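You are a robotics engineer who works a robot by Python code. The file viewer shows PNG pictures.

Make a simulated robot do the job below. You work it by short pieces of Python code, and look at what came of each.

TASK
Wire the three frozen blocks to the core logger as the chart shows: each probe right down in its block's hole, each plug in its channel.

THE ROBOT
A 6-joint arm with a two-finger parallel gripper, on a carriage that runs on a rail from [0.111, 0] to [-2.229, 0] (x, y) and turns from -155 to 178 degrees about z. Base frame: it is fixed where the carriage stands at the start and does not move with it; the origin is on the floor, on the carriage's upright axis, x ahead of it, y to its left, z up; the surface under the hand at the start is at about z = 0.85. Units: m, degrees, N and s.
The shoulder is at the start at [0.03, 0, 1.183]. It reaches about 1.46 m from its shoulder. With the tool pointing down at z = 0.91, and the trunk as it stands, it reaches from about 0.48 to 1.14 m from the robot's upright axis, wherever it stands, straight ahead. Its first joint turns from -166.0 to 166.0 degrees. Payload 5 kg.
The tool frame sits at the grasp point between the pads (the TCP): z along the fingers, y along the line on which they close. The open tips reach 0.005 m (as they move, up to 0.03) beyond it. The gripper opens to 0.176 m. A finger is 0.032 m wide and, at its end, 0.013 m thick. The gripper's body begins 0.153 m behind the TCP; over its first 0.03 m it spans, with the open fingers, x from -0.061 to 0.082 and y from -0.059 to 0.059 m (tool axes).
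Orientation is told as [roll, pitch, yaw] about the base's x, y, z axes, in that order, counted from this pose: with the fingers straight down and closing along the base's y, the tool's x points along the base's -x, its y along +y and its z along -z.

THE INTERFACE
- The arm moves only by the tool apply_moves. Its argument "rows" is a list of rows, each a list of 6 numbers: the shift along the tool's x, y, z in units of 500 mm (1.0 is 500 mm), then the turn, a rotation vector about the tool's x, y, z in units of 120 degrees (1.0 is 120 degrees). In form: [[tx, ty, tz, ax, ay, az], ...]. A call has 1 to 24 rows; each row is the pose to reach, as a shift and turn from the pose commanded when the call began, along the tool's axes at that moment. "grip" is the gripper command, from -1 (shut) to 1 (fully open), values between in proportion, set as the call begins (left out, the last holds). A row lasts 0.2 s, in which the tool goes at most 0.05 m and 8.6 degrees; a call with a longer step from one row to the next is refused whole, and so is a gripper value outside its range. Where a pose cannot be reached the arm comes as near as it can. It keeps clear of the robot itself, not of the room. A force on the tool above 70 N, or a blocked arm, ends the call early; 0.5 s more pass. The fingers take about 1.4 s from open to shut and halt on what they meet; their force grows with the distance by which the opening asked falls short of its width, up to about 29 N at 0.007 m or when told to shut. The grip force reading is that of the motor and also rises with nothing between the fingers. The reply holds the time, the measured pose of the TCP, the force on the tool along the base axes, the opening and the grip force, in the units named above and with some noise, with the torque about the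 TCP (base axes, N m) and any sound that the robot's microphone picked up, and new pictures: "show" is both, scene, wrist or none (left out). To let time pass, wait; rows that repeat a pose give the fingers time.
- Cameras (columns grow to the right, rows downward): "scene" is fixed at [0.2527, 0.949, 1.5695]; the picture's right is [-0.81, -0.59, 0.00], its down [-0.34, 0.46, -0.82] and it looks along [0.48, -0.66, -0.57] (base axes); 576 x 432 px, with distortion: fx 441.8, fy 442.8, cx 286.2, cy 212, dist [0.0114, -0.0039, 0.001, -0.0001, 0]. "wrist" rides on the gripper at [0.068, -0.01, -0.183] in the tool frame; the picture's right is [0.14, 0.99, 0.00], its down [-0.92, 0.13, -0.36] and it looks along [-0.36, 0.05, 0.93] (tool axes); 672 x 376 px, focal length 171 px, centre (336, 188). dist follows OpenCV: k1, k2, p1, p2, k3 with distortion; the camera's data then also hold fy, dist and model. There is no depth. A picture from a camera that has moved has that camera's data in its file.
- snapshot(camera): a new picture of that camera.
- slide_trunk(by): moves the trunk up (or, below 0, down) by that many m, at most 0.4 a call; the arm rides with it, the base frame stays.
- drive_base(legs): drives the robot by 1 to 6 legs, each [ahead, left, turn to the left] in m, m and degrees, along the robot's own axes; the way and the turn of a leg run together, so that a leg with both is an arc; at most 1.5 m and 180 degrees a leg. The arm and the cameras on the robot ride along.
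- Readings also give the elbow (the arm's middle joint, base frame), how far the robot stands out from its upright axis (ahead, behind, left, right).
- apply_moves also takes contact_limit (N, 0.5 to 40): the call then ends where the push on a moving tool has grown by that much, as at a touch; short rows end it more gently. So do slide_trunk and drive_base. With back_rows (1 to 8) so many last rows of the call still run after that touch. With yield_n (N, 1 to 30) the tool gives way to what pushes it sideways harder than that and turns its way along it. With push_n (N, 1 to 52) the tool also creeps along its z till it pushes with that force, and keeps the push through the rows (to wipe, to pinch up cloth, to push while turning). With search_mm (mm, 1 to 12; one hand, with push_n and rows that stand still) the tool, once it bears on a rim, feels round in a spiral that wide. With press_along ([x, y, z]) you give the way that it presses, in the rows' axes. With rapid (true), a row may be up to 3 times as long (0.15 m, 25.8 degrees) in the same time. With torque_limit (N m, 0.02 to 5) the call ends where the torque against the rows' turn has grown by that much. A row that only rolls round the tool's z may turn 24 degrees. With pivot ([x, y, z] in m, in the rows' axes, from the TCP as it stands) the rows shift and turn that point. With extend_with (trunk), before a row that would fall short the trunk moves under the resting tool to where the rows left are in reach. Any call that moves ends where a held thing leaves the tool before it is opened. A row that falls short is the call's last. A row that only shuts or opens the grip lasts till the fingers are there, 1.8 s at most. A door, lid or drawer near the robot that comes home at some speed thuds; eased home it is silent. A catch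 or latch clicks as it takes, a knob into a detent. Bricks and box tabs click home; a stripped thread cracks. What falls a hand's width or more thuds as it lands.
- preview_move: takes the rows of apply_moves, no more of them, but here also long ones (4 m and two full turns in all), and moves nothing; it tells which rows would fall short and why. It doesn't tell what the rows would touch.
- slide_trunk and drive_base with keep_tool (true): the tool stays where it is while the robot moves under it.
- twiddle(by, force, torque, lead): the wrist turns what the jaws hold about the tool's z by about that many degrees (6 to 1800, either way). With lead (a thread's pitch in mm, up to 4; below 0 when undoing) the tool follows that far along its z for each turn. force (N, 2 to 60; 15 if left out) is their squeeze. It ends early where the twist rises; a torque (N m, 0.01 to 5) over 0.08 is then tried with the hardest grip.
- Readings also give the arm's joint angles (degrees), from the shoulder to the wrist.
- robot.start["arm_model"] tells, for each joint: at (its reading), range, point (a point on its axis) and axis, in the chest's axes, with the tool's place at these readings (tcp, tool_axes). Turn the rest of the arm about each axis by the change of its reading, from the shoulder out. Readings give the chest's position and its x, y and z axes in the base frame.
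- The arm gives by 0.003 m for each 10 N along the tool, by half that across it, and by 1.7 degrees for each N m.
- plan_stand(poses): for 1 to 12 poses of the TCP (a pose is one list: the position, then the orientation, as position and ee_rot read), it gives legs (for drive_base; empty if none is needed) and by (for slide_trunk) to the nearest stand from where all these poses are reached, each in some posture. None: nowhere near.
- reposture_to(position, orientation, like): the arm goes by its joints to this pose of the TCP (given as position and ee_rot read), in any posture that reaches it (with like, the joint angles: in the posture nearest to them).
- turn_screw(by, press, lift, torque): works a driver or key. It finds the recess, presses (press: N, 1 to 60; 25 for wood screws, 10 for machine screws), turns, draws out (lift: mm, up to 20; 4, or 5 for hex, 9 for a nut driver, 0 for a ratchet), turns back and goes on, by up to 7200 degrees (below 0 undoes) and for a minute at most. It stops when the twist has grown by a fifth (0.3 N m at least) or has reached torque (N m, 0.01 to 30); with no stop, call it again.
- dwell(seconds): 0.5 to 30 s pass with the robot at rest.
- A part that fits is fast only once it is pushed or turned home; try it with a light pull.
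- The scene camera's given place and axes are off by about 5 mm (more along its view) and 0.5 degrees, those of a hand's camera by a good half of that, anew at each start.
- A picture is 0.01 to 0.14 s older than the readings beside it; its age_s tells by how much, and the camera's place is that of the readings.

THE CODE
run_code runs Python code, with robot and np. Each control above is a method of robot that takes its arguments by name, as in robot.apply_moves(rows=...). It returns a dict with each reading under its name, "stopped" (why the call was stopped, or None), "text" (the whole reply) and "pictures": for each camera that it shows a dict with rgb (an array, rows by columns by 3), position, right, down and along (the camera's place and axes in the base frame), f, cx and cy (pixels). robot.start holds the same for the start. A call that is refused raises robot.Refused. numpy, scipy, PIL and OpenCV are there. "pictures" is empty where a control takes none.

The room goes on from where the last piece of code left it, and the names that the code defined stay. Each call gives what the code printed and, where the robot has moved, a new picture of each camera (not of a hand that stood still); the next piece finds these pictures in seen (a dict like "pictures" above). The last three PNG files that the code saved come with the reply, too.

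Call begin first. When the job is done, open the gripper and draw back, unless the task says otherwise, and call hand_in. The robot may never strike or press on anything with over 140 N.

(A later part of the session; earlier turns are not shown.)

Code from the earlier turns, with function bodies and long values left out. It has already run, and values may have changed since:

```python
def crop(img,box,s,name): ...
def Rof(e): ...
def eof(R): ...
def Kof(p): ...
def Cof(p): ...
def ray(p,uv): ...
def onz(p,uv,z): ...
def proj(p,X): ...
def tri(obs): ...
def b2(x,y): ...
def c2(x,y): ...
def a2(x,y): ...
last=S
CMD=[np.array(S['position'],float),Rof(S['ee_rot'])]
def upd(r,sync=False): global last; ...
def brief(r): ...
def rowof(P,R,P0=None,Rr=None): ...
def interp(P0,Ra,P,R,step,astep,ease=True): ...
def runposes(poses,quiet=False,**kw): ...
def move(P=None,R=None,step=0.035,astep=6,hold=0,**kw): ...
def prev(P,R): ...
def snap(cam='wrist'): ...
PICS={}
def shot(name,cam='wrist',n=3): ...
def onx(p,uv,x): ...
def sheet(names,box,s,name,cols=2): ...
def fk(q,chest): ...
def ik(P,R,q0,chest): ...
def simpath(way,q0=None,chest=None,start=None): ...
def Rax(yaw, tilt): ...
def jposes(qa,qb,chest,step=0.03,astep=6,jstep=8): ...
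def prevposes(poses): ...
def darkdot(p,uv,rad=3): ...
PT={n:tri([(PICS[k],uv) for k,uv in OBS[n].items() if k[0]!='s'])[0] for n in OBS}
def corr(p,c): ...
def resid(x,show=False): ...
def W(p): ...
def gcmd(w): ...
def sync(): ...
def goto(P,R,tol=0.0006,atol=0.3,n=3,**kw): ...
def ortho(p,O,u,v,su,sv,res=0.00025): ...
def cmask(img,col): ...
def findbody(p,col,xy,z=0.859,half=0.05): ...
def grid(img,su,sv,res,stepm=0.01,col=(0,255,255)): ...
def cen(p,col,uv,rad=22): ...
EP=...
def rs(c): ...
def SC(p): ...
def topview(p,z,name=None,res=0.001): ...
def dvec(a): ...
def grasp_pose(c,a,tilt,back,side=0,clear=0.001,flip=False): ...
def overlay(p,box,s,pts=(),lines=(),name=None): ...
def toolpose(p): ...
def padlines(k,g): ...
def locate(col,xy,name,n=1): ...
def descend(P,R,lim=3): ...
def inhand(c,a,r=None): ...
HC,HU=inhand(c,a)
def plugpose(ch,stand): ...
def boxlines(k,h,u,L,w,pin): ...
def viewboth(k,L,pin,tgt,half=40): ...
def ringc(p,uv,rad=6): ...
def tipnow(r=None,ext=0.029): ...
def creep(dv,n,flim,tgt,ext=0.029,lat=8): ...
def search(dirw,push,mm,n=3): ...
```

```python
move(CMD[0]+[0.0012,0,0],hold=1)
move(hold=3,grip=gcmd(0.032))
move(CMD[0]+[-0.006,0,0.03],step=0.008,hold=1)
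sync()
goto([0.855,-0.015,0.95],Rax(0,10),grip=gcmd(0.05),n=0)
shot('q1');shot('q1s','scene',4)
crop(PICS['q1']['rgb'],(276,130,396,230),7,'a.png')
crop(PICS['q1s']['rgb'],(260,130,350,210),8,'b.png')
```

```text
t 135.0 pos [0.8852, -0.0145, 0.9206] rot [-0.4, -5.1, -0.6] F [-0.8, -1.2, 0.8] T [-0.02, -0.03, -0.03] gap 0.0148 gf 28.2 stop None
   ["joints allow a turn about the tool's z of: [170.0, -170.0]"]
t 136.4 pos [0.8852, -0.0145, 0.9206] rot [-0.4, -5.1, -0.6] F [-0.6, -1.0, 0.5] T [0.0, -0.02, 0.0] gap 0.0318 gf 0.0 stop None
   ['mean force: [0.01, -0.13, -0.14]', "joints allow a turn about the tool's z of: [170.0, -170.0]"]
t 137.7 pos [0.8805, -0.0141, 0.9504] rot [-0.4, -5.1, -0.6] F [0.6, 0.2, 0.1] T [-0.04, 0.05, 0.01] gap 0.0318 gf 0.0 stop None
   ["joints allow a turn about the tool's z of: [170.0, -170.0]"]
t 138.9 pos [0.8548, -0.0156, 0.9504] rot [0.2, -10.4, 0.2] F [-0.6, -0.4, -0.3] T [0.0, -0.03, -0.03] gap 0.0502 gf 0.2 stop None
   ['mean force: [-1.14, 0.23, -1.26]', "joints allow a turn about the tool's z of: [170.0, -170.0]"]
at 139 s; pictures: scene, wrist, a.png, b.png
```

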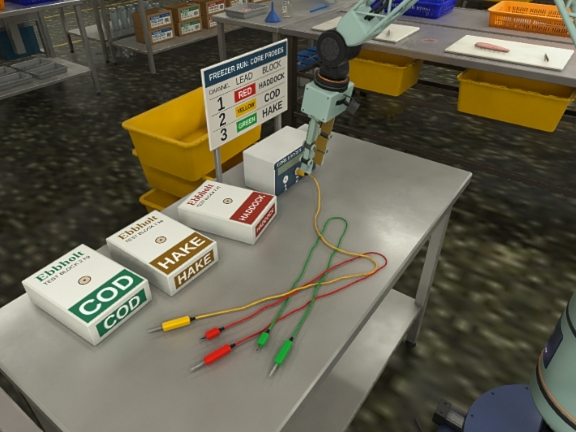

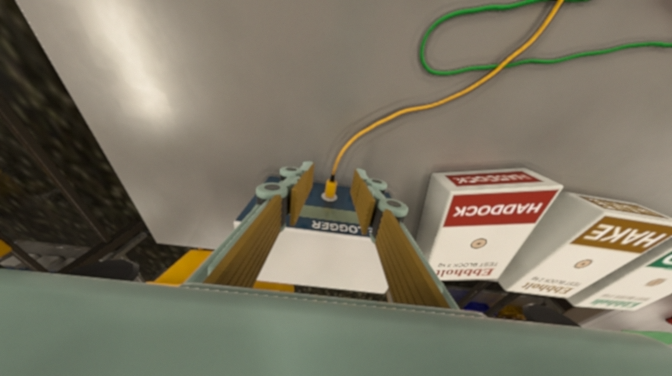

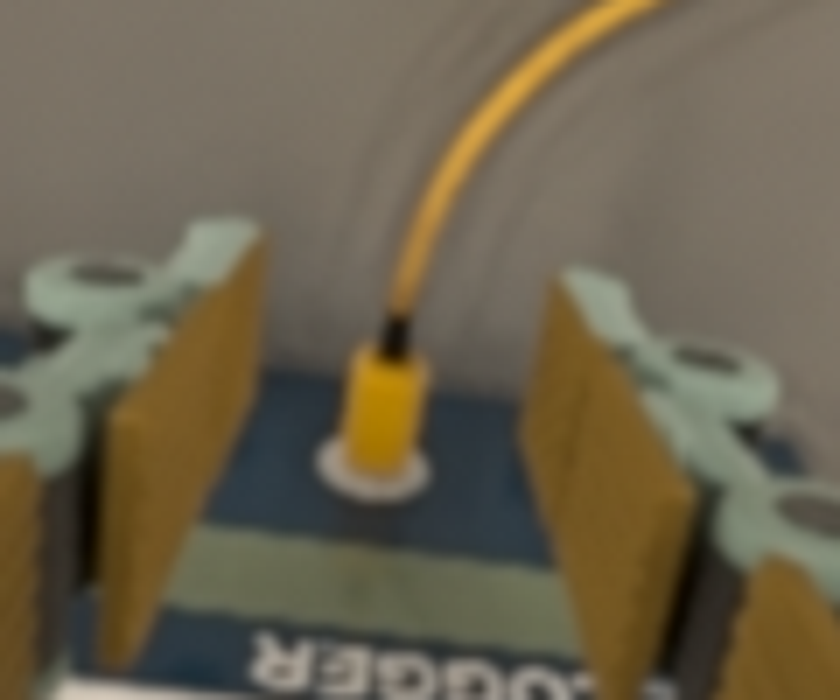

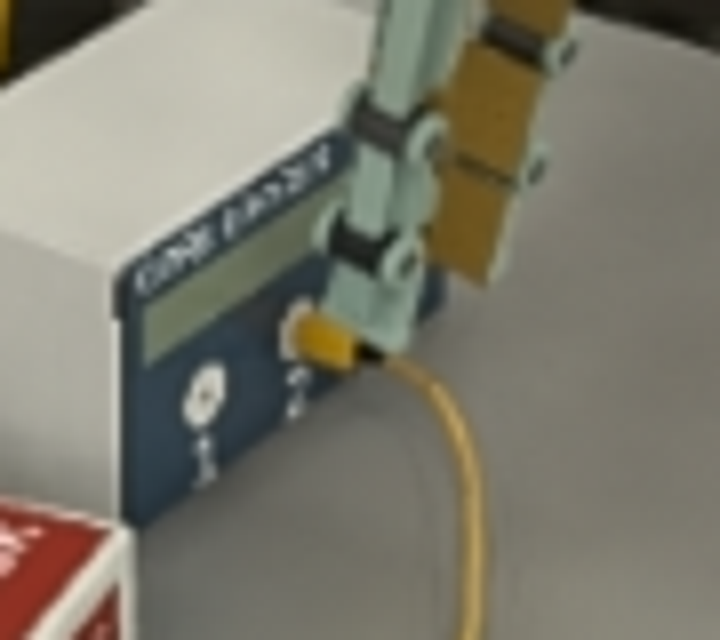

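```python
c,a=EP['yprobe']
TILT=25
Pg,Rg=grasp_pose(c,a,TILT,0.006,flip=True)
print(Pg,eof(Rg))
for yaw in (-60,-45,-30,0):
    print('yaw',yaw)
    Ri=Rax(yaw,90-TILT)
    Pi=PT['cod']+[0,0,0.07]-Ri[:,2]*0.024
    simpath([([0.78,0.2,1.05],Rax(-40,0)),(Pg+[0,0,0.12],Rax(-122.5,0)),(Pg+[0,0,0.03],Rg),(Pg,Rg),(Pg+[0,0,0.15],Rg),([0.86,0.62,1.05],Rax(-100,10)),(Pi+[0,0,0.04],Ri),(Pi-[0,0,0.035],Ri)])
```

```text
[0.7807 0.5747 0.885 ] [   0.    25.  -122.5]
yaw -60
[0.78 0.2  1.05] [  0.   0. -40.] q [-15.  29.  94.  -0.  57.  55.] min|q5| 36.0 max|q4|,|q6| [ 2. 55.] maxstep 8.0 err 0.0
[0.781 0.575 1.005] [   0.    0. -123.] q [-38.  45.  67.  -0.  67. 160.] min|q5| 57.0 max|q4|,|q6| [  0. 160.] maxstep 8.0 err 0.0
[0.781 0.575 0.915] [   0.   25. -123.] q [-34.  40.  95.  25.  23. 135.] min|q5| 23.0 max|q4|,|q6| [ 25. 160.] maxstep 11.0 err 0.0
[0.781 0.575 0.885] [   0.   25. -123.] q [-34.  42.  96.  28.  21. 132.] min|q5| 21.0 max|q4|,|q6| [ 28. 135.] maxstep 3.0 err 0.0
[0.781 0.575 1.035] [   0.   25. -123.] q [-34.  34.  91.  18.  33. 144.] min|q5| 21.0 max|q4|,|q6| [ 28. 144.] maxstep 3.0 err 0.0
[0.86 0.62 1.05] [   0.  -10. -100.] q [-39.  69.   9.  -7. 108. 137.] min|q5| 33.0 max|q4|,|q6| [ 18. 147.] maxstep 28.0 err 0.005
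[0.986 0.667 1.03 ] [  0. -65. -60.] q [-50.  80.   9. -65.  98.  98.] min|q5| 98.0 max|q4|,|q6| [ 65. 137.] maxstep 5.0 err 0.24
[0.986 0.667 0.955] [  0. -65. -60.] q [-50.  84.   9. -64.  97. 102.] min|q5| 97.0 max|q4|,|q6| [ 65. 102.] maxstep 1.0 err 0.235
yaw -45
[0.78 0.2  1.05] [  0.   0. -40.] q [-15.  29.  94.  -0.  57.  55.] min|q5| 36.0 max|q4|,|q6| [ 2. 55.] maxstep 8.0 err 0.0
[0.781 0.575 1.005] [   0.    0. -123.] q [-38.  45.  67.  -0.  67. 160.] min|q5| 57.0 max|q4|,|q6| [  0. 160.] maxstep 8.0 err 0.0
[0.781 0.575 0.915] [   0.   25. -123.] q [-34.  40.  95.  25.  23. 135.] min|q5| 23.0 max|q4|,|q6| [ 25. 160.] maxstep 11.0 err 0.0
[0.781 0.575 0.885] [   0.   25. -123.] q [-34.  42.  96.  28.  21. 132.] min|q5| 21.0 max|q4|,|q6| [ 28. 135.] maxstep 3.0 err 0.0
[0.781 0.575 1.035] [   0.   25. -123.] q [-34.  34.  91.  18.  33. 144.] min|q5| 21.0 max|q4|,|q6| [ 28. 144.] maxstep 3.0 err 0.0
[0.86 0.62 1.05] [   0.  -10. -100.] q [-39.  69.   9.  -7. 108. 137.] min|q5| 33.0 max|q4|,|q6| [ 18. 147.] maxstep 28.0 err 0.005
[0.981 0.664 1.03 ] [ -0. -65. -45.] q [-50.  80.   9. -65.  92.  92.] min|q5| 92.0 max|q4|,|q6| [ 65. 137.] maxstep 5.0 err 0.115
[0.981 0.664 0.955] [ -0. -65. -45.] q [-50.  84.   9. -65.  91.  95.] min|q5| 91.0 max|q4|,|q6| [65. 95.] maxstep 1.0 err 0.056
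yaw -30
[0.78 0.2  1.05] [  0.   0. -40.] q [-15.  29.  94.  -0.  57.  55.] min|q5| 36.0 max|q4|,|q6| [ 2. 55.] maxstep 8.0 err 0.0
[0.781 0.575 1.005] [   0.    0. -123.] q [-38.  45.  67.  -0.  67. 160.] min|q5| 57.0 max|q4|,|q6| [  0. 160.] maxstep 8.0 err 0.0
[0.781 0.575 0.915] [   0.   25. -123.] q [-34.  40.  95.  25.  23. 135.] min|q5| 23.0 max|q4|,|q6| [ 25. 160.] maxstep 11.0 err 0.0
[0.781 0.575 0.885] [   0.   25. -123.] q [-34.  42.  96.  28.  21. 132.] min|q5| 21.0 max|q4|,|q6| [ 28. 135.] maxstep 3.0 err 0.0
[0.781 0.575 1.035] [   0.   25. -123.] q [-34.  34.  91.  18.  33. 144.] min|q5| 21.0 max|q4|,|q6| [ 28. 144.] maxstep 3.0 err 0.0
[0.86 0.62 1.05] [   0.  -10. -100.] q [-39.  69.   9.  -7. 108. 137.] min|q5| 33.0 max|q4|,|q6| [ 18. 147.] maxstep 28.0 err 0.005
[0.978 0.659 1.03 ] [ -0. -65. -30.] q [-50.  95. -27. -63.  91.  66.] min|q5| 91.0 max|q4|,|q6| [ 63. 137.] maxstep 12.0 err 0.049
[0.978 0.659 0.955] [ -0. -65. -30.] q [-50. 100. -29. -63.  89.  68.] min|q5| 89.0 max|q4|,|q6| [63. 68.] maxstep 2.0 err 0.0
yaw 0
[0.78 0.2  1.05] [  0.   0. -40.] q [-15.  29.  94.  -0.  57.  55.] min|q5| 36.0 max|q4|,|q6| [ 2. 55.] maxstep 8.0 err 0.0
[0.781 0.575 1.005] [   0.    0. -123.] q [-38.  45.  67.  -0.  67. 160.] min|q5| 57.0 max|q4|,|q6| [  0. 160.] maxstep 8.0 err 0.0
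[0.781 0.575 0.915] [   0.   25. -123.] q [-34.  40.  95.  25.  23. 135.] min|q5| 23.0 max|q4|,|q6| [ 25. 160.] maxstep 11.0 err 0.0
[0.781 0.575 0.885] [   0.   25. -123.] q [-34.  42.  96.  28.  21. 132.] min|q5| 21.0 max|q4|,|q6| [ 28. 135.] maxstep 3.0 err 0.0
[0.781 0.575 1.035] [   0.   25. -123.] q [-34.  34.  91.  18.  33. 144.] min|q5| 21.0 max|q4|,|q6| [ 28. 144.] maxstep 3.0 err 0.0
[0.86 0.62 1.05] [   0.  -10. -100.] q [-39.  69.   9.  -7. 108. 137.] min|q5| 33.0 max|q4|,|q6| [ 18. 147.] maxstep 28.0 err 0.005
[0.975 0.648 1.03 ] [  0. -65.   0.] q [-45.  50.  80. -98.  41. 123.] min|q5| 41.0 max|q4|,|q6| [ 98. 137.] maxstep 8.0 err 0.006
[0.975 0.648 0.955] [  0. -65.   0.] q [ -45.   54.   82. -104.   42.  131.] min|q5| 41.0 max|q4|,|q6| [104. 131.] maxstep 3.0 err 0.0
at 139 s; pictures: none, as the robot has not moved
```

```python
Ri=Rax(-15,90-TILT)
Pi=PT['cod']+[0,0,0.07]-Ri[:,2]*0.024
way=[([0.80,0.1,1.04],Rax(-20,0)),([0.76,0.45,1.0],Rax(-95,-12)),(Pg+[0,0,0.04],Rg),(Pg,Rg),(Pg+[0,0,0.12],Rg),([0.82,0.58,1.02],Rax(-60,15)),([0.90,0.62,1.03],Rax(-25,50)),(Pi+[0,0,0.03],Ri),(Pi-[0,0,0.035],Ri)]
simpath(way)
def prevway(way):
    r=robot.preview_move(rows=[[float(v) for v in rowof(np.array(a,float),b)] for a,b in way]);print(r['text'])
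prevway(way)
move(*way[0],grip=gcmd(0.034));move(*way[1]);goto(*way[2])
c,a=locate('y',c,'h8')
```

```text
[0.8  0.1  1.04] [  0.   0. -20.] q [-7. 30. 94. -0. 56. 27.] min|q5| 36.0 max|q4|,|q6| [ 1. 27.] maxstep 7.0 err 0.0
[0.76 0.45 1.  ] [  0.  12. -95.] q [-28.  35.  91.  13.  49. 114.] min|q5| 49.0 max|q4|,|q6| [ 13. 114.] maxstep 7.0 err 0.0
[0.781 0.575 0.925] [   0.   25. -123.] q [-34.  40.  95.  24.  24. 136.] min|q5| 24.0 max|q4|,|q6| [ 24. 136.] maxstep 4.0 err 0.0
[0.781 0.575 0.885] [   0.   25. -123.] q [-34.  42.  96.  28.  21. 132.] min|q5| 21.0 max|q4|,|q6| [ 28. 136.] maxstep 2.0 err 0.0
[0.781 0.575 1.005] [   0.   25. -123.] q [-34.  36.  92.  19.  31. 142.] min|q5| 21.0 max|q4|,|q6| [ 28. 142.] maxstep 3.0 err 0.0
[0.82 0.58 1.02] [  0. -15. -60.] q [-41.  50.  56. -15.  77. 105.] min|q5| 31.0 max|q4|,|q6| [ 19. 142.] maxstep 4.0 err 0.0
[0.9  0.62 1.03] [  0. -50. -25.] q [-49.  51.  67. -58.  60. 104.] min|q5| 60.0 max|q4|,|q6| [ 58. 105.] maxstep 6.0 err 0.0
[0.975 0.654 1.02 ] [  0. -65. -15.] q [-48.  56.  67. -81.  55. 114.] min|q5| 55.0 max|q4|,|q6| [ 81. 114.] maxstep 6.0 err 0.0
[0.975 0.654 0.955] [  0. -65. -15.] q [-48.  59.  68. -84.  55. 120.] min|q5| 55.0 max|q4|,|q6| [ 84. 120.] maxstep 3.0 err 0.0
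every row is in reach
t 140.3 pos [0.7987, 0.0987, 1.0389] rot [-0.1, -0.5, -20.1] F [1.2, 0.5, -0.5] T [0.05, 0.02, 0.01] gap 0.034 gf 0.1 stop None
   ["joints allow a turn about the tool's z of: [140.0, -200.0]"]
t 143.4 pos [0.7589, 0.4487, 1.0016] rot [0.0, 11.5, -95.4] F [1.4, 0.3, -0.1] T [-0.01, -0.01, 0.01] gap 0.034 gf 0.1 stop None
   ["joints allow a turn about the tool's z of: [50.0, -280.0]"]
t 147.4 pos [0.7815, 0.5752, 0.9237] rot [0.0, 25.5, -122.8] F [-0.1, -0.7, 0.4] T [0.02, 0.0, 0.02] gap 0.034 gf 0.0 stop None
   ['mean force: [-0.49, 0.55, -0.31]', "joints allow a turn about the tool's z of: [30.0, -310.0]"]
body [0.7915 0.5905] 57.0 0.055 0.0146
at 147 s; pictures: scene, wrist
```

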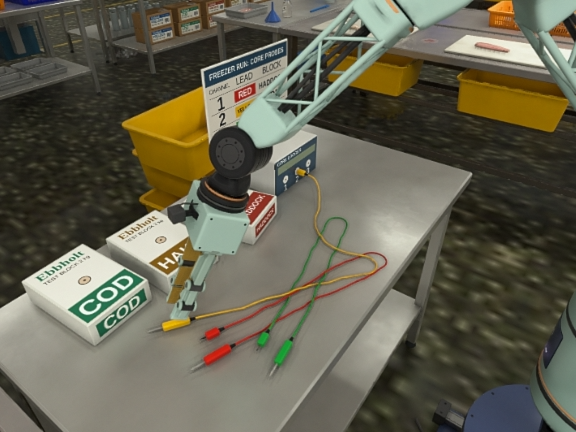

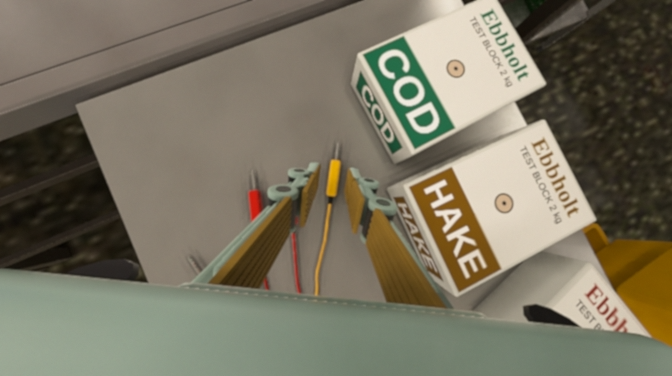

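```python
P,R=grasp_pose(c,a,TILT,-0.002,flip=True,clear=0.001)
goto(P+[0,0,0.02],R)
c,a=locate('y',c,'h9')
P,R=grasp_pose(c,a,TILT,-0.002,flip=True,clear=0.001)
r=descend(P,R)
if not r['stopped']:
    r=move(hold=4,grip=-1)
    HC,HU=inhand(c,a);print(HC,HU)
    viewboth('h10',0.055,0.03,[*c,0.858],50)
```

```text
t 150.3 pos [0.7847, 0.5811, 0.9052] rot [-0.2, 25.1, -122.9] F [-1.0, -1.2, 0.2] T [-0.02, -0.01, 0.02] gap 0.034 gf 0.0 stop None
   ['mean force: [-0.13, 0.02, -0.13]', "joints allow a turn about the tool's z of: [30.0, -310.0]"]
body [0.7907 0.59  ] 57.2 0.0562 0.0148
t 152.2 pos [0.7846, 0.5808, 0.8846] rot [0.1, 25.0, -123.0] F [-0.1, 1.2, -0.4] T [-0.01, 0.0, 0.01] gap 0.034 gf 0.0 stop None
   ["joints allow a turn about the tool's z of: [40.0, -300.0]"]
  off [-0.0003 -0.0002 -0.0004]
t 154.2 pos [0.7846, 0.5808, 0.8846] rot [0.1, 25.0, -123.0] F [-0.2, -0.3, 0.6] T [0.0, 0.0, -0.03] gap 0.0153 gf 28.1 stop None
   ['mean force: [0.12, 0.01, 0.09]', "joints allow a turn about the tool's z of: [40.0, -300.0]"]
[-0.0012  0.      0.0288] [0.9063 0.     0.4226]
at 154 s; pictures: scene, wrist, a.png
```

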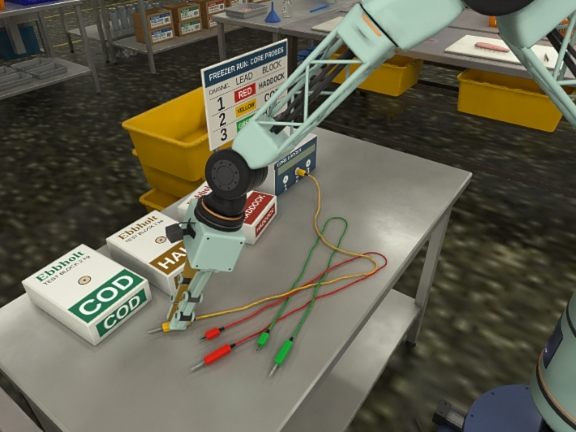

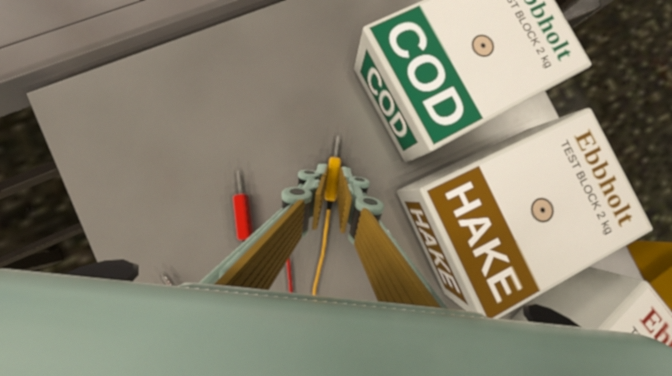

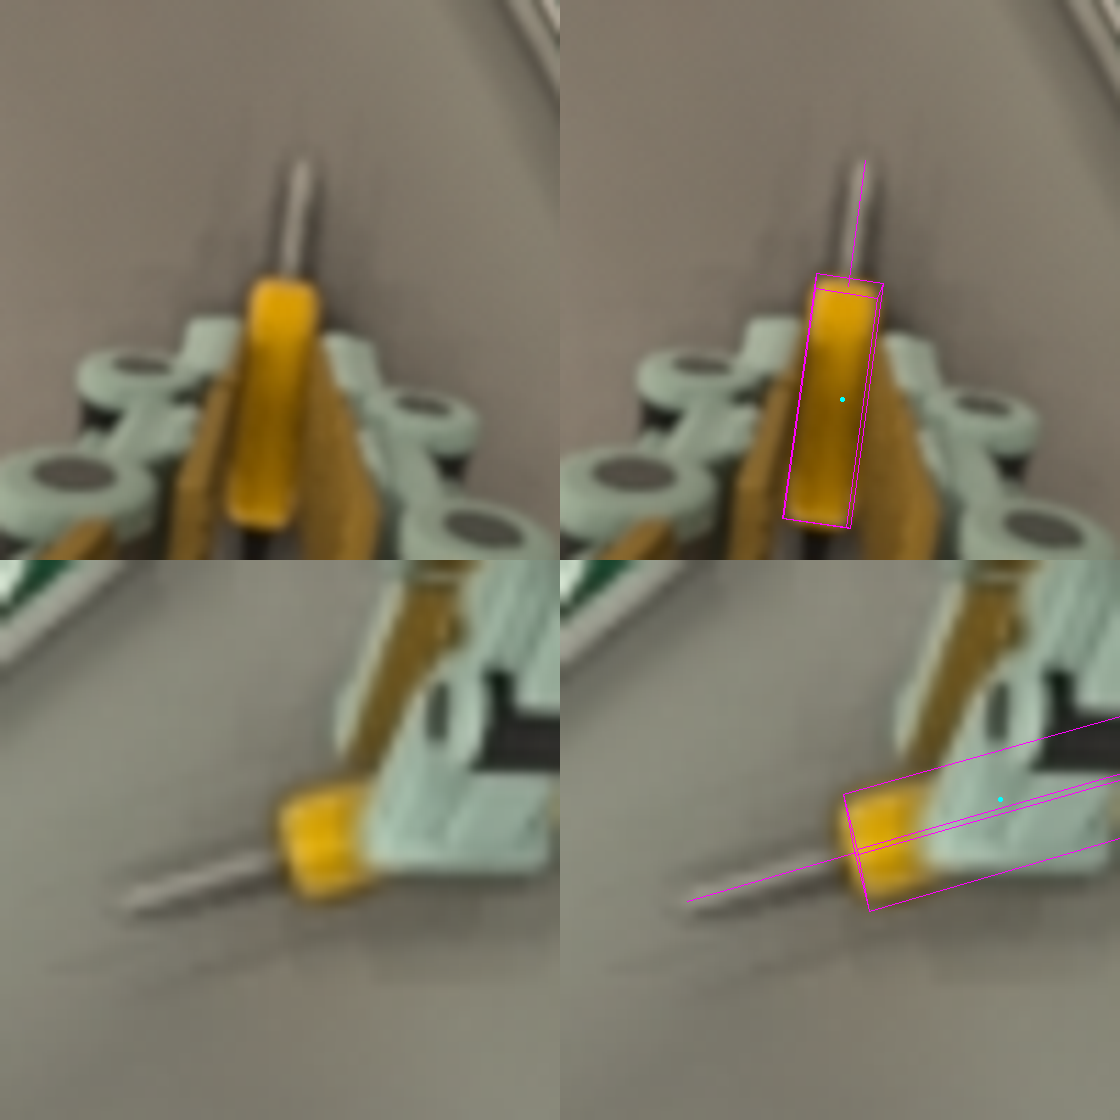

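```python
EXT=0.0575
def probepose(hole,yaw,stand):
    R=Rax(yaw,90-TILT);return np.array(hole)+[0,0,stand]-R@(HC+HU*EXT),R
move(CMD[0]+[0,0,0.12],step=0.02)
move([0.82,0.58,1.02],Rax(-60,15),step=0.025,astep=5)
move([0.90,0.62,1.03],Rax(-25,50),step=0.02,astep=5)
P,R=probepose(PT['cod'],-15,0.025)
move(P+[-0.01,0,0.015],R,step=0.015)
goto(P,R);print(last['joint angles'])
viewboth('r1',0.055,0.03,PT['cod'],60)
```

```text
t 155.9 pos [0.7846, 0.5811, 1.0053] rot [0.0, 24.7, -123.0] F [0.3, -0.1, -0.5] T [-0.03, 0.01, -0.01] gap 0.0153 gf 28.3 stop None
   ["joints allow a turn about the tool's z of: [30.0, -310.0]"]
t 159.2 pos [0.8193, 0.58, 1.0202] rot [-0.4, -15.0, -59.8] F [0.0, -0.7, -0.6] T [0.01, 0.03, 0.01] gap 0.0153 gf 28.9 stop None
   ["joints allow a turn about the tool's z of: [60.0, -270.0]"]
t 161.6 pos [0.8999, 0.6203, 1.0308] rot [-0.6, -50.0, -24.6] F [-0.2, -0.8, -0.1] T [-0.02, -0.06, 0.03] gap 0.0153 gf 28.0 stop None
   ["joints allow a turn about the tool's z of: [70.0, -270.0]"]
t 163.1 pos [0.9593, 0.6566, 1.0191] rot [-0.5, -65.0, -14.6] F [-0.2, -0.6, -1.6] T [0.01, -0.12, 0.06] gap 0.0153 gf 28.1 stop None
   ["joints allow a turn about the tool's z of: [50.0, -280.0]"]
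t 165.9 pos [0.9714, 0.6563, 1.0017] rot [-0.3, -65.1, -14.9] F [-0.7, -0.4, 0.0] T [0.05, 0.01, 0.02] gap 0.0153 gf 28.5 stop None
   ['mean force: [0.43, 0.2, 0.12]', "joints allow a turn about the tool's z of: [50.0, -280.0]"]
[-48.6, 56.9, 0.0, 67.6, -81.6, 55.4, 115.9]
at 166 s; pictures: scene, wrist, a.png
```

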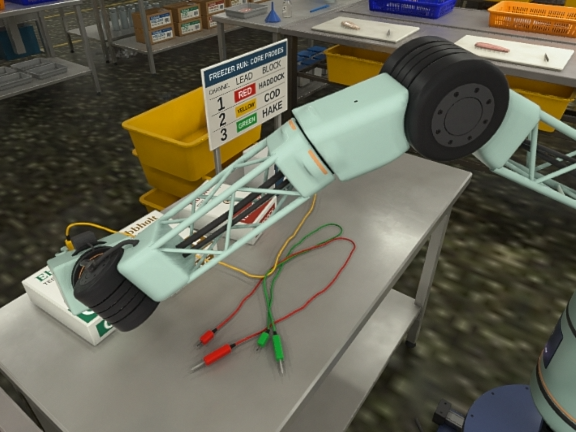

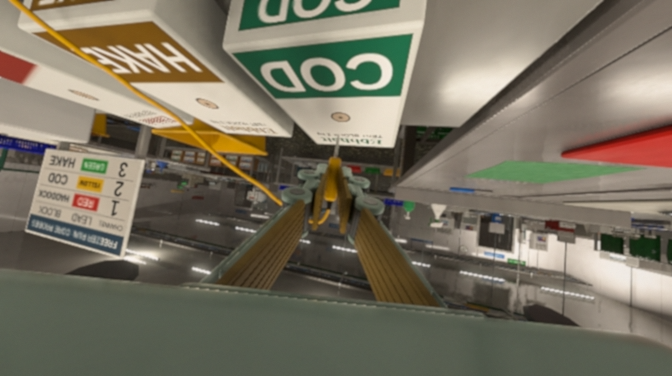

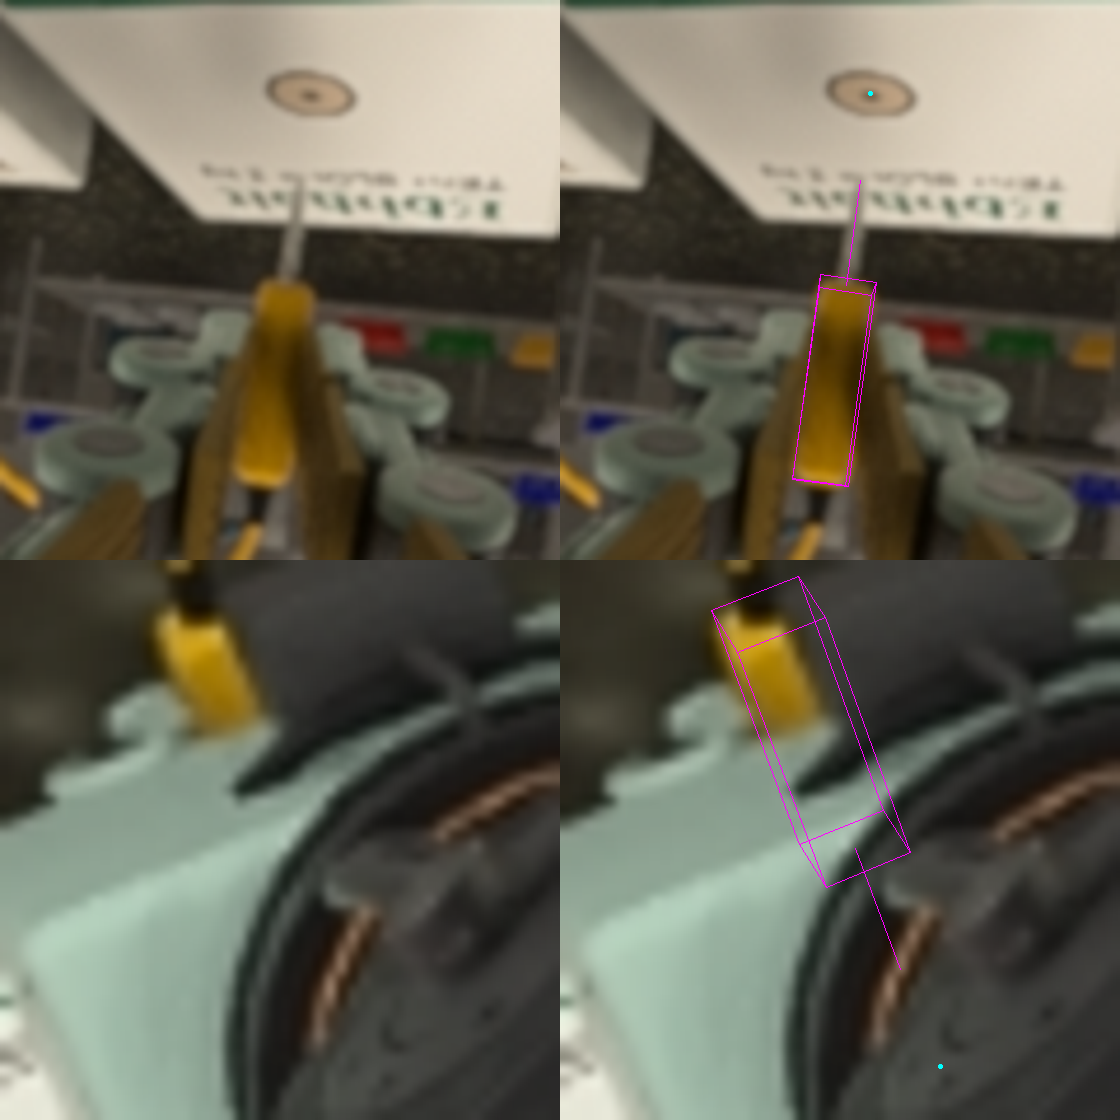

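```python
P,R=probepose(PT['cod'],-15,0.005)
move(CMD[0]+(P-np.array(last['position'])),step=0.005,hold=2)
print((tipnow(None,EXT)-PT['cod'])*1000)
goto(P,R,n=2)
r=creep([0,0,-0.002],8,2.5,PT['cod'],EXT)
viewboth('r2',0.055,0.03,PT['cod'],50)
```

```text
t 167.2 pos [0.9705, 0.6563, 0.9845] rot [-0.3, -65.1, -14.9] F [-0.3, -0.3, 0.2] T [0.03, 0.02, -0.03] gap 0.0153 gf 28.9 stop None
   ['mean force: [0.12, 0.33, -0.35]', "joints allow a turn about the tool's z of: [50.0, -290.0]"]
[-0.1641  0.6665  5.9231]
t 169.4 pos [0.9702, 0.6537, 0.984] rot [0.6, -65.3, -15.2] F [-1.3, -0.5, 0.1] T [0.02, 0.04, -0.05] gap 0.0153 gf 28.5 stop None
   ['mean force: [-0.27, -0.09, -0.54]', "joints allow a turn about the tool's z of: [50.0, -290.0]"]
tip-tgt mm [ 0.  -0.7  3.6] F [ 0.24  0.27 -0.25] T [-0.01, 0.0, -0.02] 0.0153  
tip-tgt mm [-0.2 -0.5  1.6] F [ 0.23 -0.08 -0.65] T [-0.02, 0.03, 0.0] 0.0153  
tip-tgt mm [-0.2 -0.  -0. ] F [ 0.11 -0.06 -0.13] T [0.01, -0.02, 0.01] 0.0153  
tip-tgt mm [ 0.  -0.9 -1.8] F [ 0.07 -0.27 -0.23] T [0.03, -0.03, 0.0] 0.0153  
tip-tgt mm [ 0.8 -0.5 -3.6] F [ 0.41 -0.03 -0.28] T [0.0, -0.02, 0.01] 0.0153  
tip-tgt mm [-0.3 -0.3 -5.2] F [-0.42  0.71 -0.02] T [0.06, 0.02, 0.04] 0.0153  
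tip-tgt mm [ 0.9 -1.4 -8.4] F [-0.51  1.62  0.21] T [0.13, 0.03, 0.07] 0.0153  
tip-tgt mm [ -0.7  -0.1 -10.6] F [-0.75  1.66  0.41] T [0.1, 0.03, 0.03] 0.0153
at 175 s; pictures: scene, wrist, a.png
```

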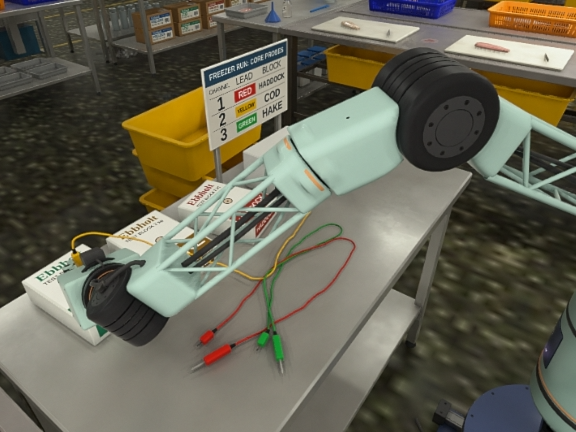

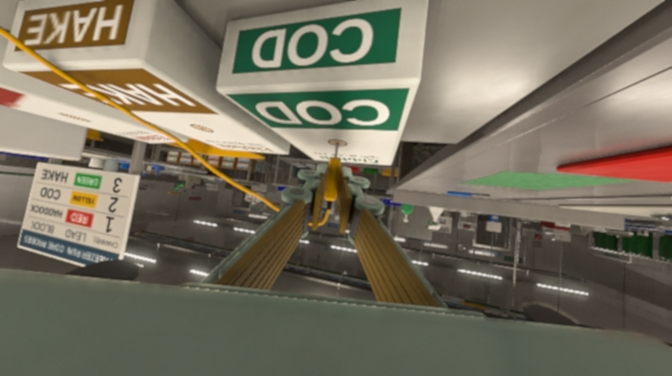

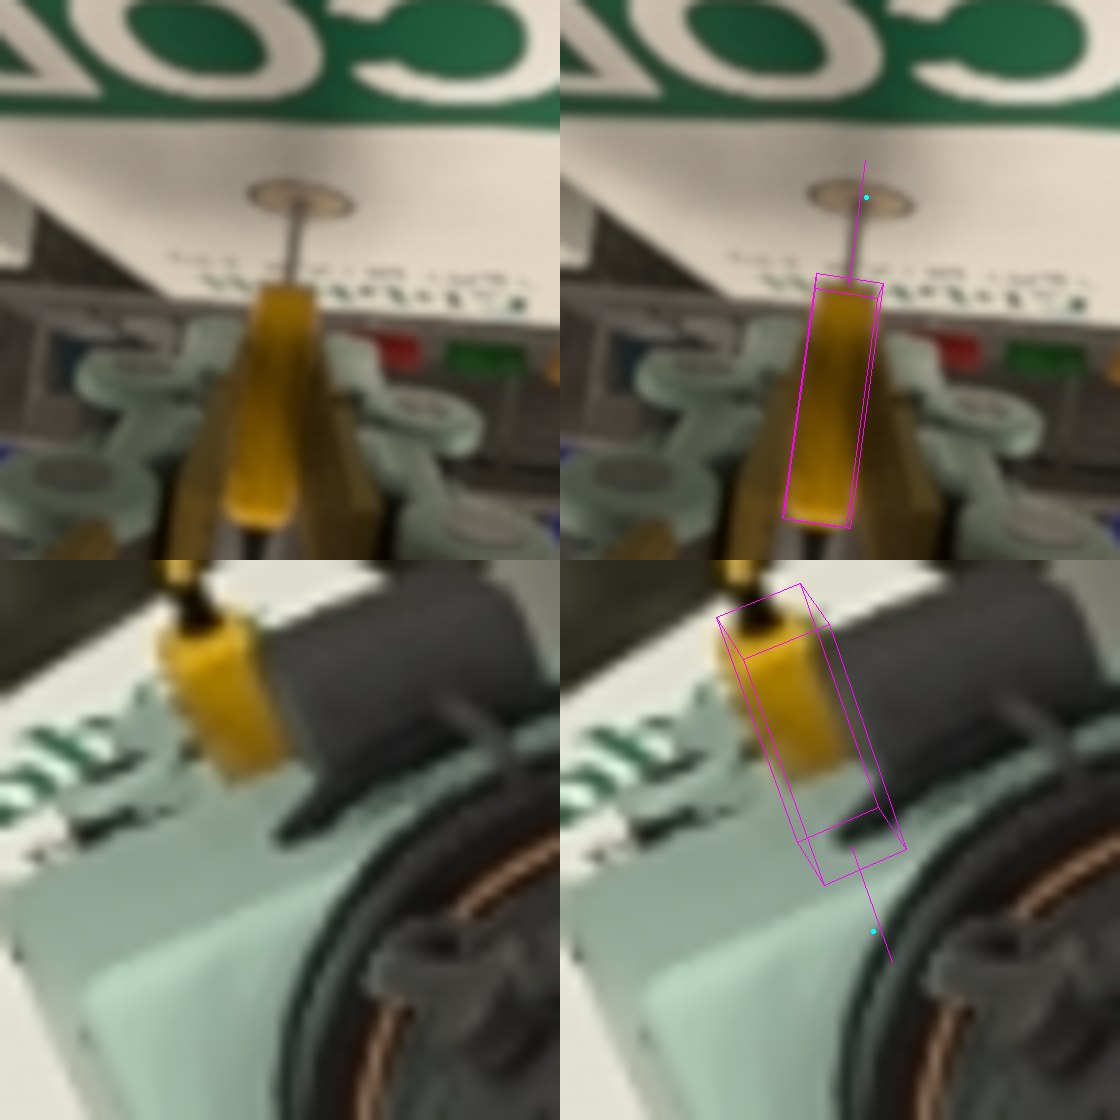

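```python
move(CMD[0]+[-0.0002,0.0006,0],quiet=True)
r=creep([0,0,-0.002],14,9,PT['cod'],EXT)
viewboth('r3',0.055,0.03,PT['cod'],50)
```

```text
tip-tgt mm [ -1.    0.4 -11.8] F [-0.61  0.91  1.39] T [0.05, -0.08, 0.06] 0.0153  
tip-tgt mm [ -0.    1.1 -15. ] F [ 0.02 -0.89  2.14] T [0.02, -0.08, 0.01] 0.0153  
tip-tgt mm [ -1.    0.8 -15.7] F [-0.63 -2.36  1.89] T [-0.08, -0.12, 0.02] 0.0149  
tip-tgt mm [ -0.6  -0.2 -17.2] F [ 0.17 -1.17  1.7 ] T [-0.05, 0.01, -0.07] 0.0149  
tip-tgt mm [  0.5   0.6 -18.2] F [ 0.66 -0.38  5.09] T [-0.02, -0.19, -0.07] 0.0149  
tip-tgt mm [  0.7   0.5 -20. ] F [ 0.01 -0.22  6.92] T [0.03, -0.29, 0.12] 0.0149  
tip-tgt mm [ -0.6   0.8 -20.3] F [0.28 0.71 8.52] T [-0.01, -0.29, 0.1] 0.0149  
tip-tgt mm [ -0.2  -0.6 -23.5] F [1.06 0.55 7.04] T [-0.05, -0.23, 0.04] 0.0149  
tip-tgt mm [  0.6   0.8 -24.7] F [ 1.43 -0.04  6.08] T [-0.05, -0.22, 0.05] 0.0149  
tip-tgt mm [  0.6   0.5 -27.9] F [ 1.63 -0.19  6.68] T [-0.03, -0.23, 0.0] 0.0149  
tip-tgt mm [ -0.6   1.7 -27.9] F [ 1.62 -0.32  6.57] T [-0.06, -0.26, -0.04] 0.0149  ['heard: snap']
tip-tgt mm [ -0.2  -0.  -29.9] F [ 1.   -0.23  9.71] T [-0.05, -0.29, 0.0] 0.0149
at 184 s; pictures: scene, wrist, a.png
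```

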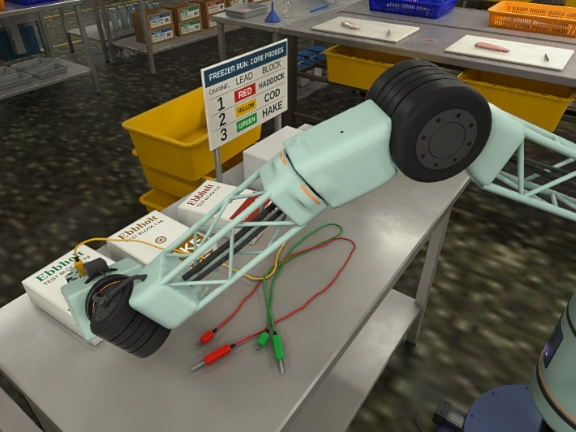

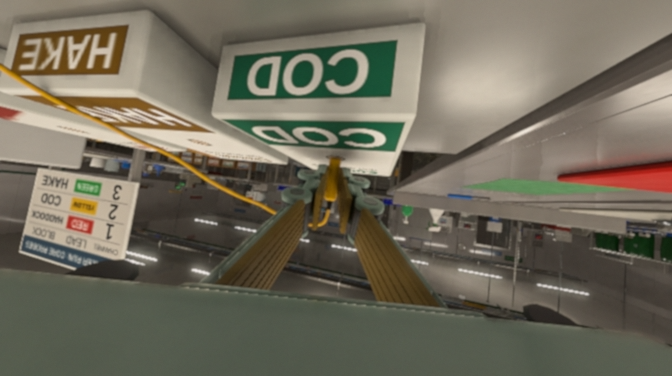

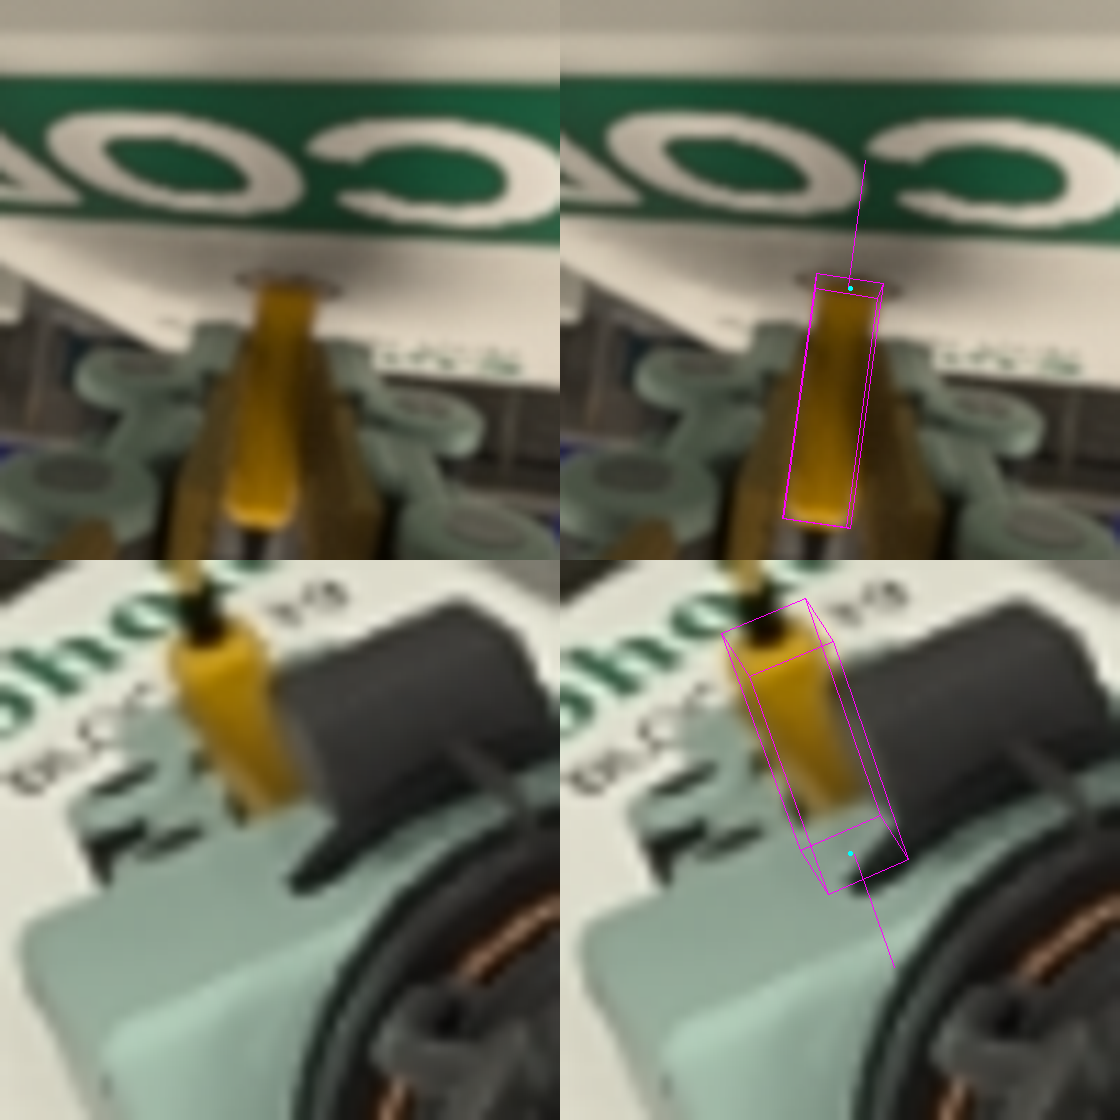

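```python
r=creep([0,0,-0.001],4,13,PT['cod'],EXT)
def unload(u,n=10,th=1.0):
    u=np.array(u,float)
    for i in range(n):
        F=np.array(last.get('mean force',last['contact_force']))
        f=F@u
        if f<th: break
        r=move(CMD[0]+u*min(0.0015,max(0.0005,f*0.00025)),hold=2,quiet=True)
    brief(last)
unload([0,0,1])
print((tipnow(None,EXT)-PT['cod'])*1000)
move(hold=3,grip=gcmd(0.036))
move(CMD[0]-CMD[1][:,2]*0.05,step=0.008,hold=1)
shot('r4');crop(PICS['r4']['rgb'],(276,110,396,230),7,'a.png')
```

```text
tip-tgt mm [ -0.1   0.1 -29.9] F [ 0.81  1.02 11.95] T [-0.06, -0.29, 0.03] 0.0149  
tip-tgt mm [ -0.3   0.2 -30. ] F [ 1.02  0.43 13.84] T [-0.07, -0.28, 0.0] 0.0149  
t 189.4 pos [0.971, 0.6557, 0.9485] rot [0.6, -65.3, -15.2] F [-0.3, 0.3, -2.6] T [0.01, 0.0, -0.02] gap 0.0149 gf 28.8 stop None
   ['mean force: [-0.13, 0.53, -2.48]', "joints allow a turn about the tool's z of: [50.0, -290.0]"]
[  0.7453   0.6741 -29.9823]
t 190.8 pos [0.9698, 0.6542, 0.9485] rot [0.6, -65.3, -15.2] F [-0.2, -0.3, -0.2] T [0.01, 0.01, -0.02] gap 0.0358 gf 0.1 stop None
   ['mean force: [-0.09, 0.14, -0.78]', "joints allow a turn about the tool's z of: [50.0, -290.0]"]
t 192.9 pos [0.9262, 0.6674, 0.9693] rot [0.6, -65.3, -15.2] F [-0.1, 0.2, -0.3] T [-0.01, -0.01, 0.0] gap 0.0358 gf 0.0 stop None
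   ["joints allow a turn about the tool's z of: [50.0, -290.0]"]
at 193 s; pictures: scene, wrist, a.png
```

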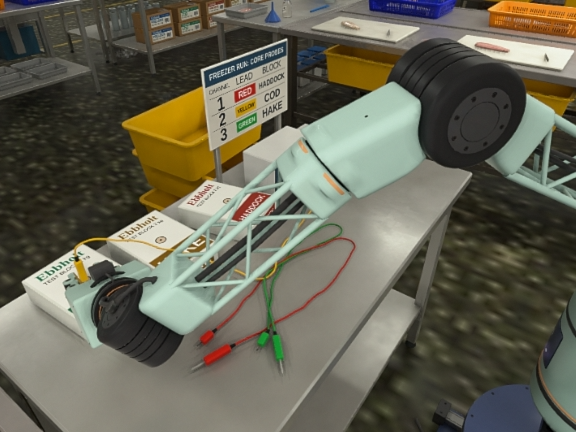

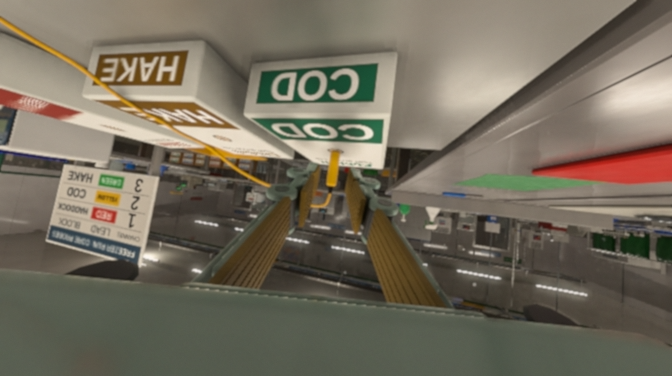

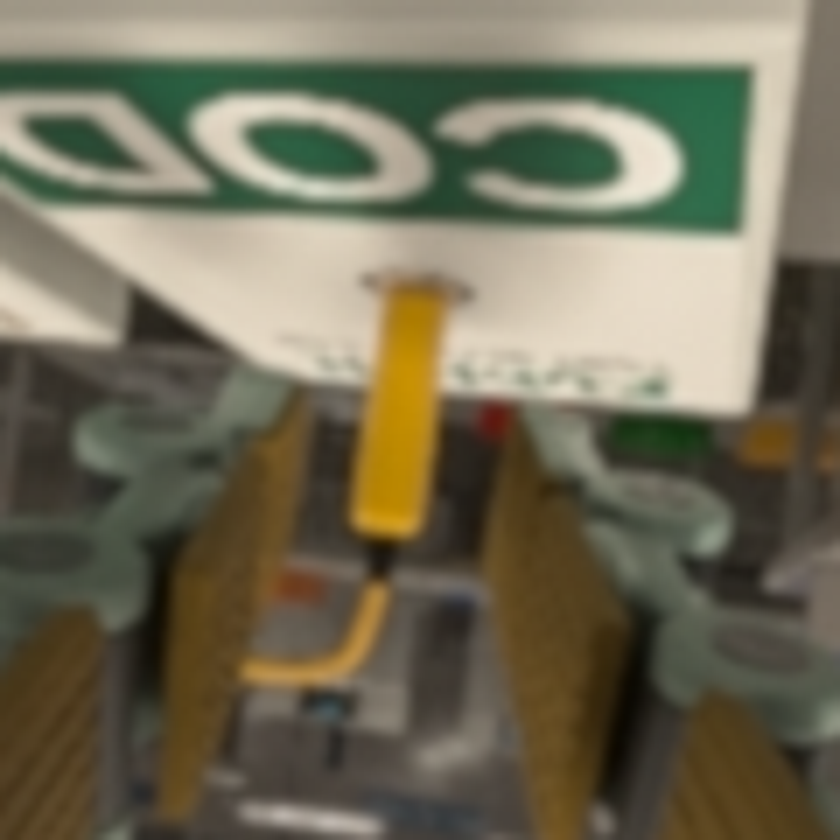

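```python
way=[([0.86,0.68,1.04],Rax(-20,55)),([0.76,0.58,1.03],Rax(-30,10)),([0.72,0.45,0.98],Rax(20,0))]
simpath(way)
for P,R in way: move(P,R,step=0.03)
sync();move(hold=4,grip=0.6);shot('u1')
move([0.72,0.22,0.98],Rax(0,0),hold=2);shot('u2')
move([0.70,-0.15,1.12],Rax(0,0),hold=2);shot('u3s','scene',5)
topview(SC('u3s'),0.853,'b.png')
sheet(['u1','u2'],(136,0,536,260),3,'a.png',1)
```

```text
[0.86 0.68 1.04] [  0. -55. -20.] q [-54.  51.  69. -64.  61. 108.] min|q5| 56.0 max|q4|,|q6| [ 84. 123.] maxstep 7.0 err 0.0
[0.76 0.58 1.03] [  0. -10. -30.] q [-42.  42.  73. -11.  63.  77.] min|q5| 59.0 max|q4|,|q6| [ 64. 108.] maxstep 7.0 err 0.0
[0.72 0.45 0.98] [ 0.  0. 20.] q [-33.  36.  90.  -0.  54.  13.] min|q5| 54.0 max|q4|,|q6| [11. 77.] maxstep 7.0 err 0.0
t 194.3 pos [0.8584, 0.6785, 1.0397] rot [0.6, -55.1, -20.3] F [-0.2, -0.3, 0.1] T [-0.02, -0.06, -0.02] gap 0.0358 gf 0.0 stop None
   ["joints allow a turn about the tool's z of: [60.0, -280.0]"]
t 196.3 pos [0.7606, 0.5781, 1.0301] rot [0.4, -10.2, -29.8] F [0.0, -0.4, 0.3] T [0.01, 0.05, 0.01] gap 0.0358 gf 0.1 stop None
   ["joints allow a turn about the tool's z of: [90.0, -240.0]"]
t 198.6 pos [0.7196, 0.4475, 0.9797] rot [0.4, -0.5, 20.4] F [-0.5, -0.1, 0.7] T [-0.02, 0.04, -0.02] gap 0.0358 gf 0.1 stop None
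   ["joints allow a turn about the tool's z of: [160.0, -180.0]"]
t 201.2 pos [0.7197, 0.4477, 0.9793] rot [0.2, -0.2, 20.3] F [-0.4, -0.6, -0.1] T [0.0, 0.02, 0.0] gap 0.1408 gf 0.1 stop None
   ['mean force: [-0.23, -0.02, 0.09]', "joints allow a turn about the tool's z of: [160.0, -180.0]"]
t 203.4 pos [0.7194, 0.2231, 0.9803] rot [0.0, -0.3, -0.1] F [-0.1, -0.7, -0.2] T [0.05, -0.03, -0.04] gap 0.1408 gf 0.0 stop None
   ['mean force: [-0.17, -0.92, 0.02]', "joints allow a turn about the tool's z of: [150.0, -190.0]"]
t 206.3 pos [0.6962, -0.1492, 1.1219] rot [0.5, -0.4, -0.1] F [-0.6, 0.2, 0.0] T [-0.02, 0.03, 0.0] gap 0.1408 gf 0.1 stop None
   ['mean force: [-0.34, -1.66, 0.42]', "joints allow a turn about the tool's z of: [180.0, -160.0]"]
at 206 s; pictures: scene, wrist, b.png, a.png
```

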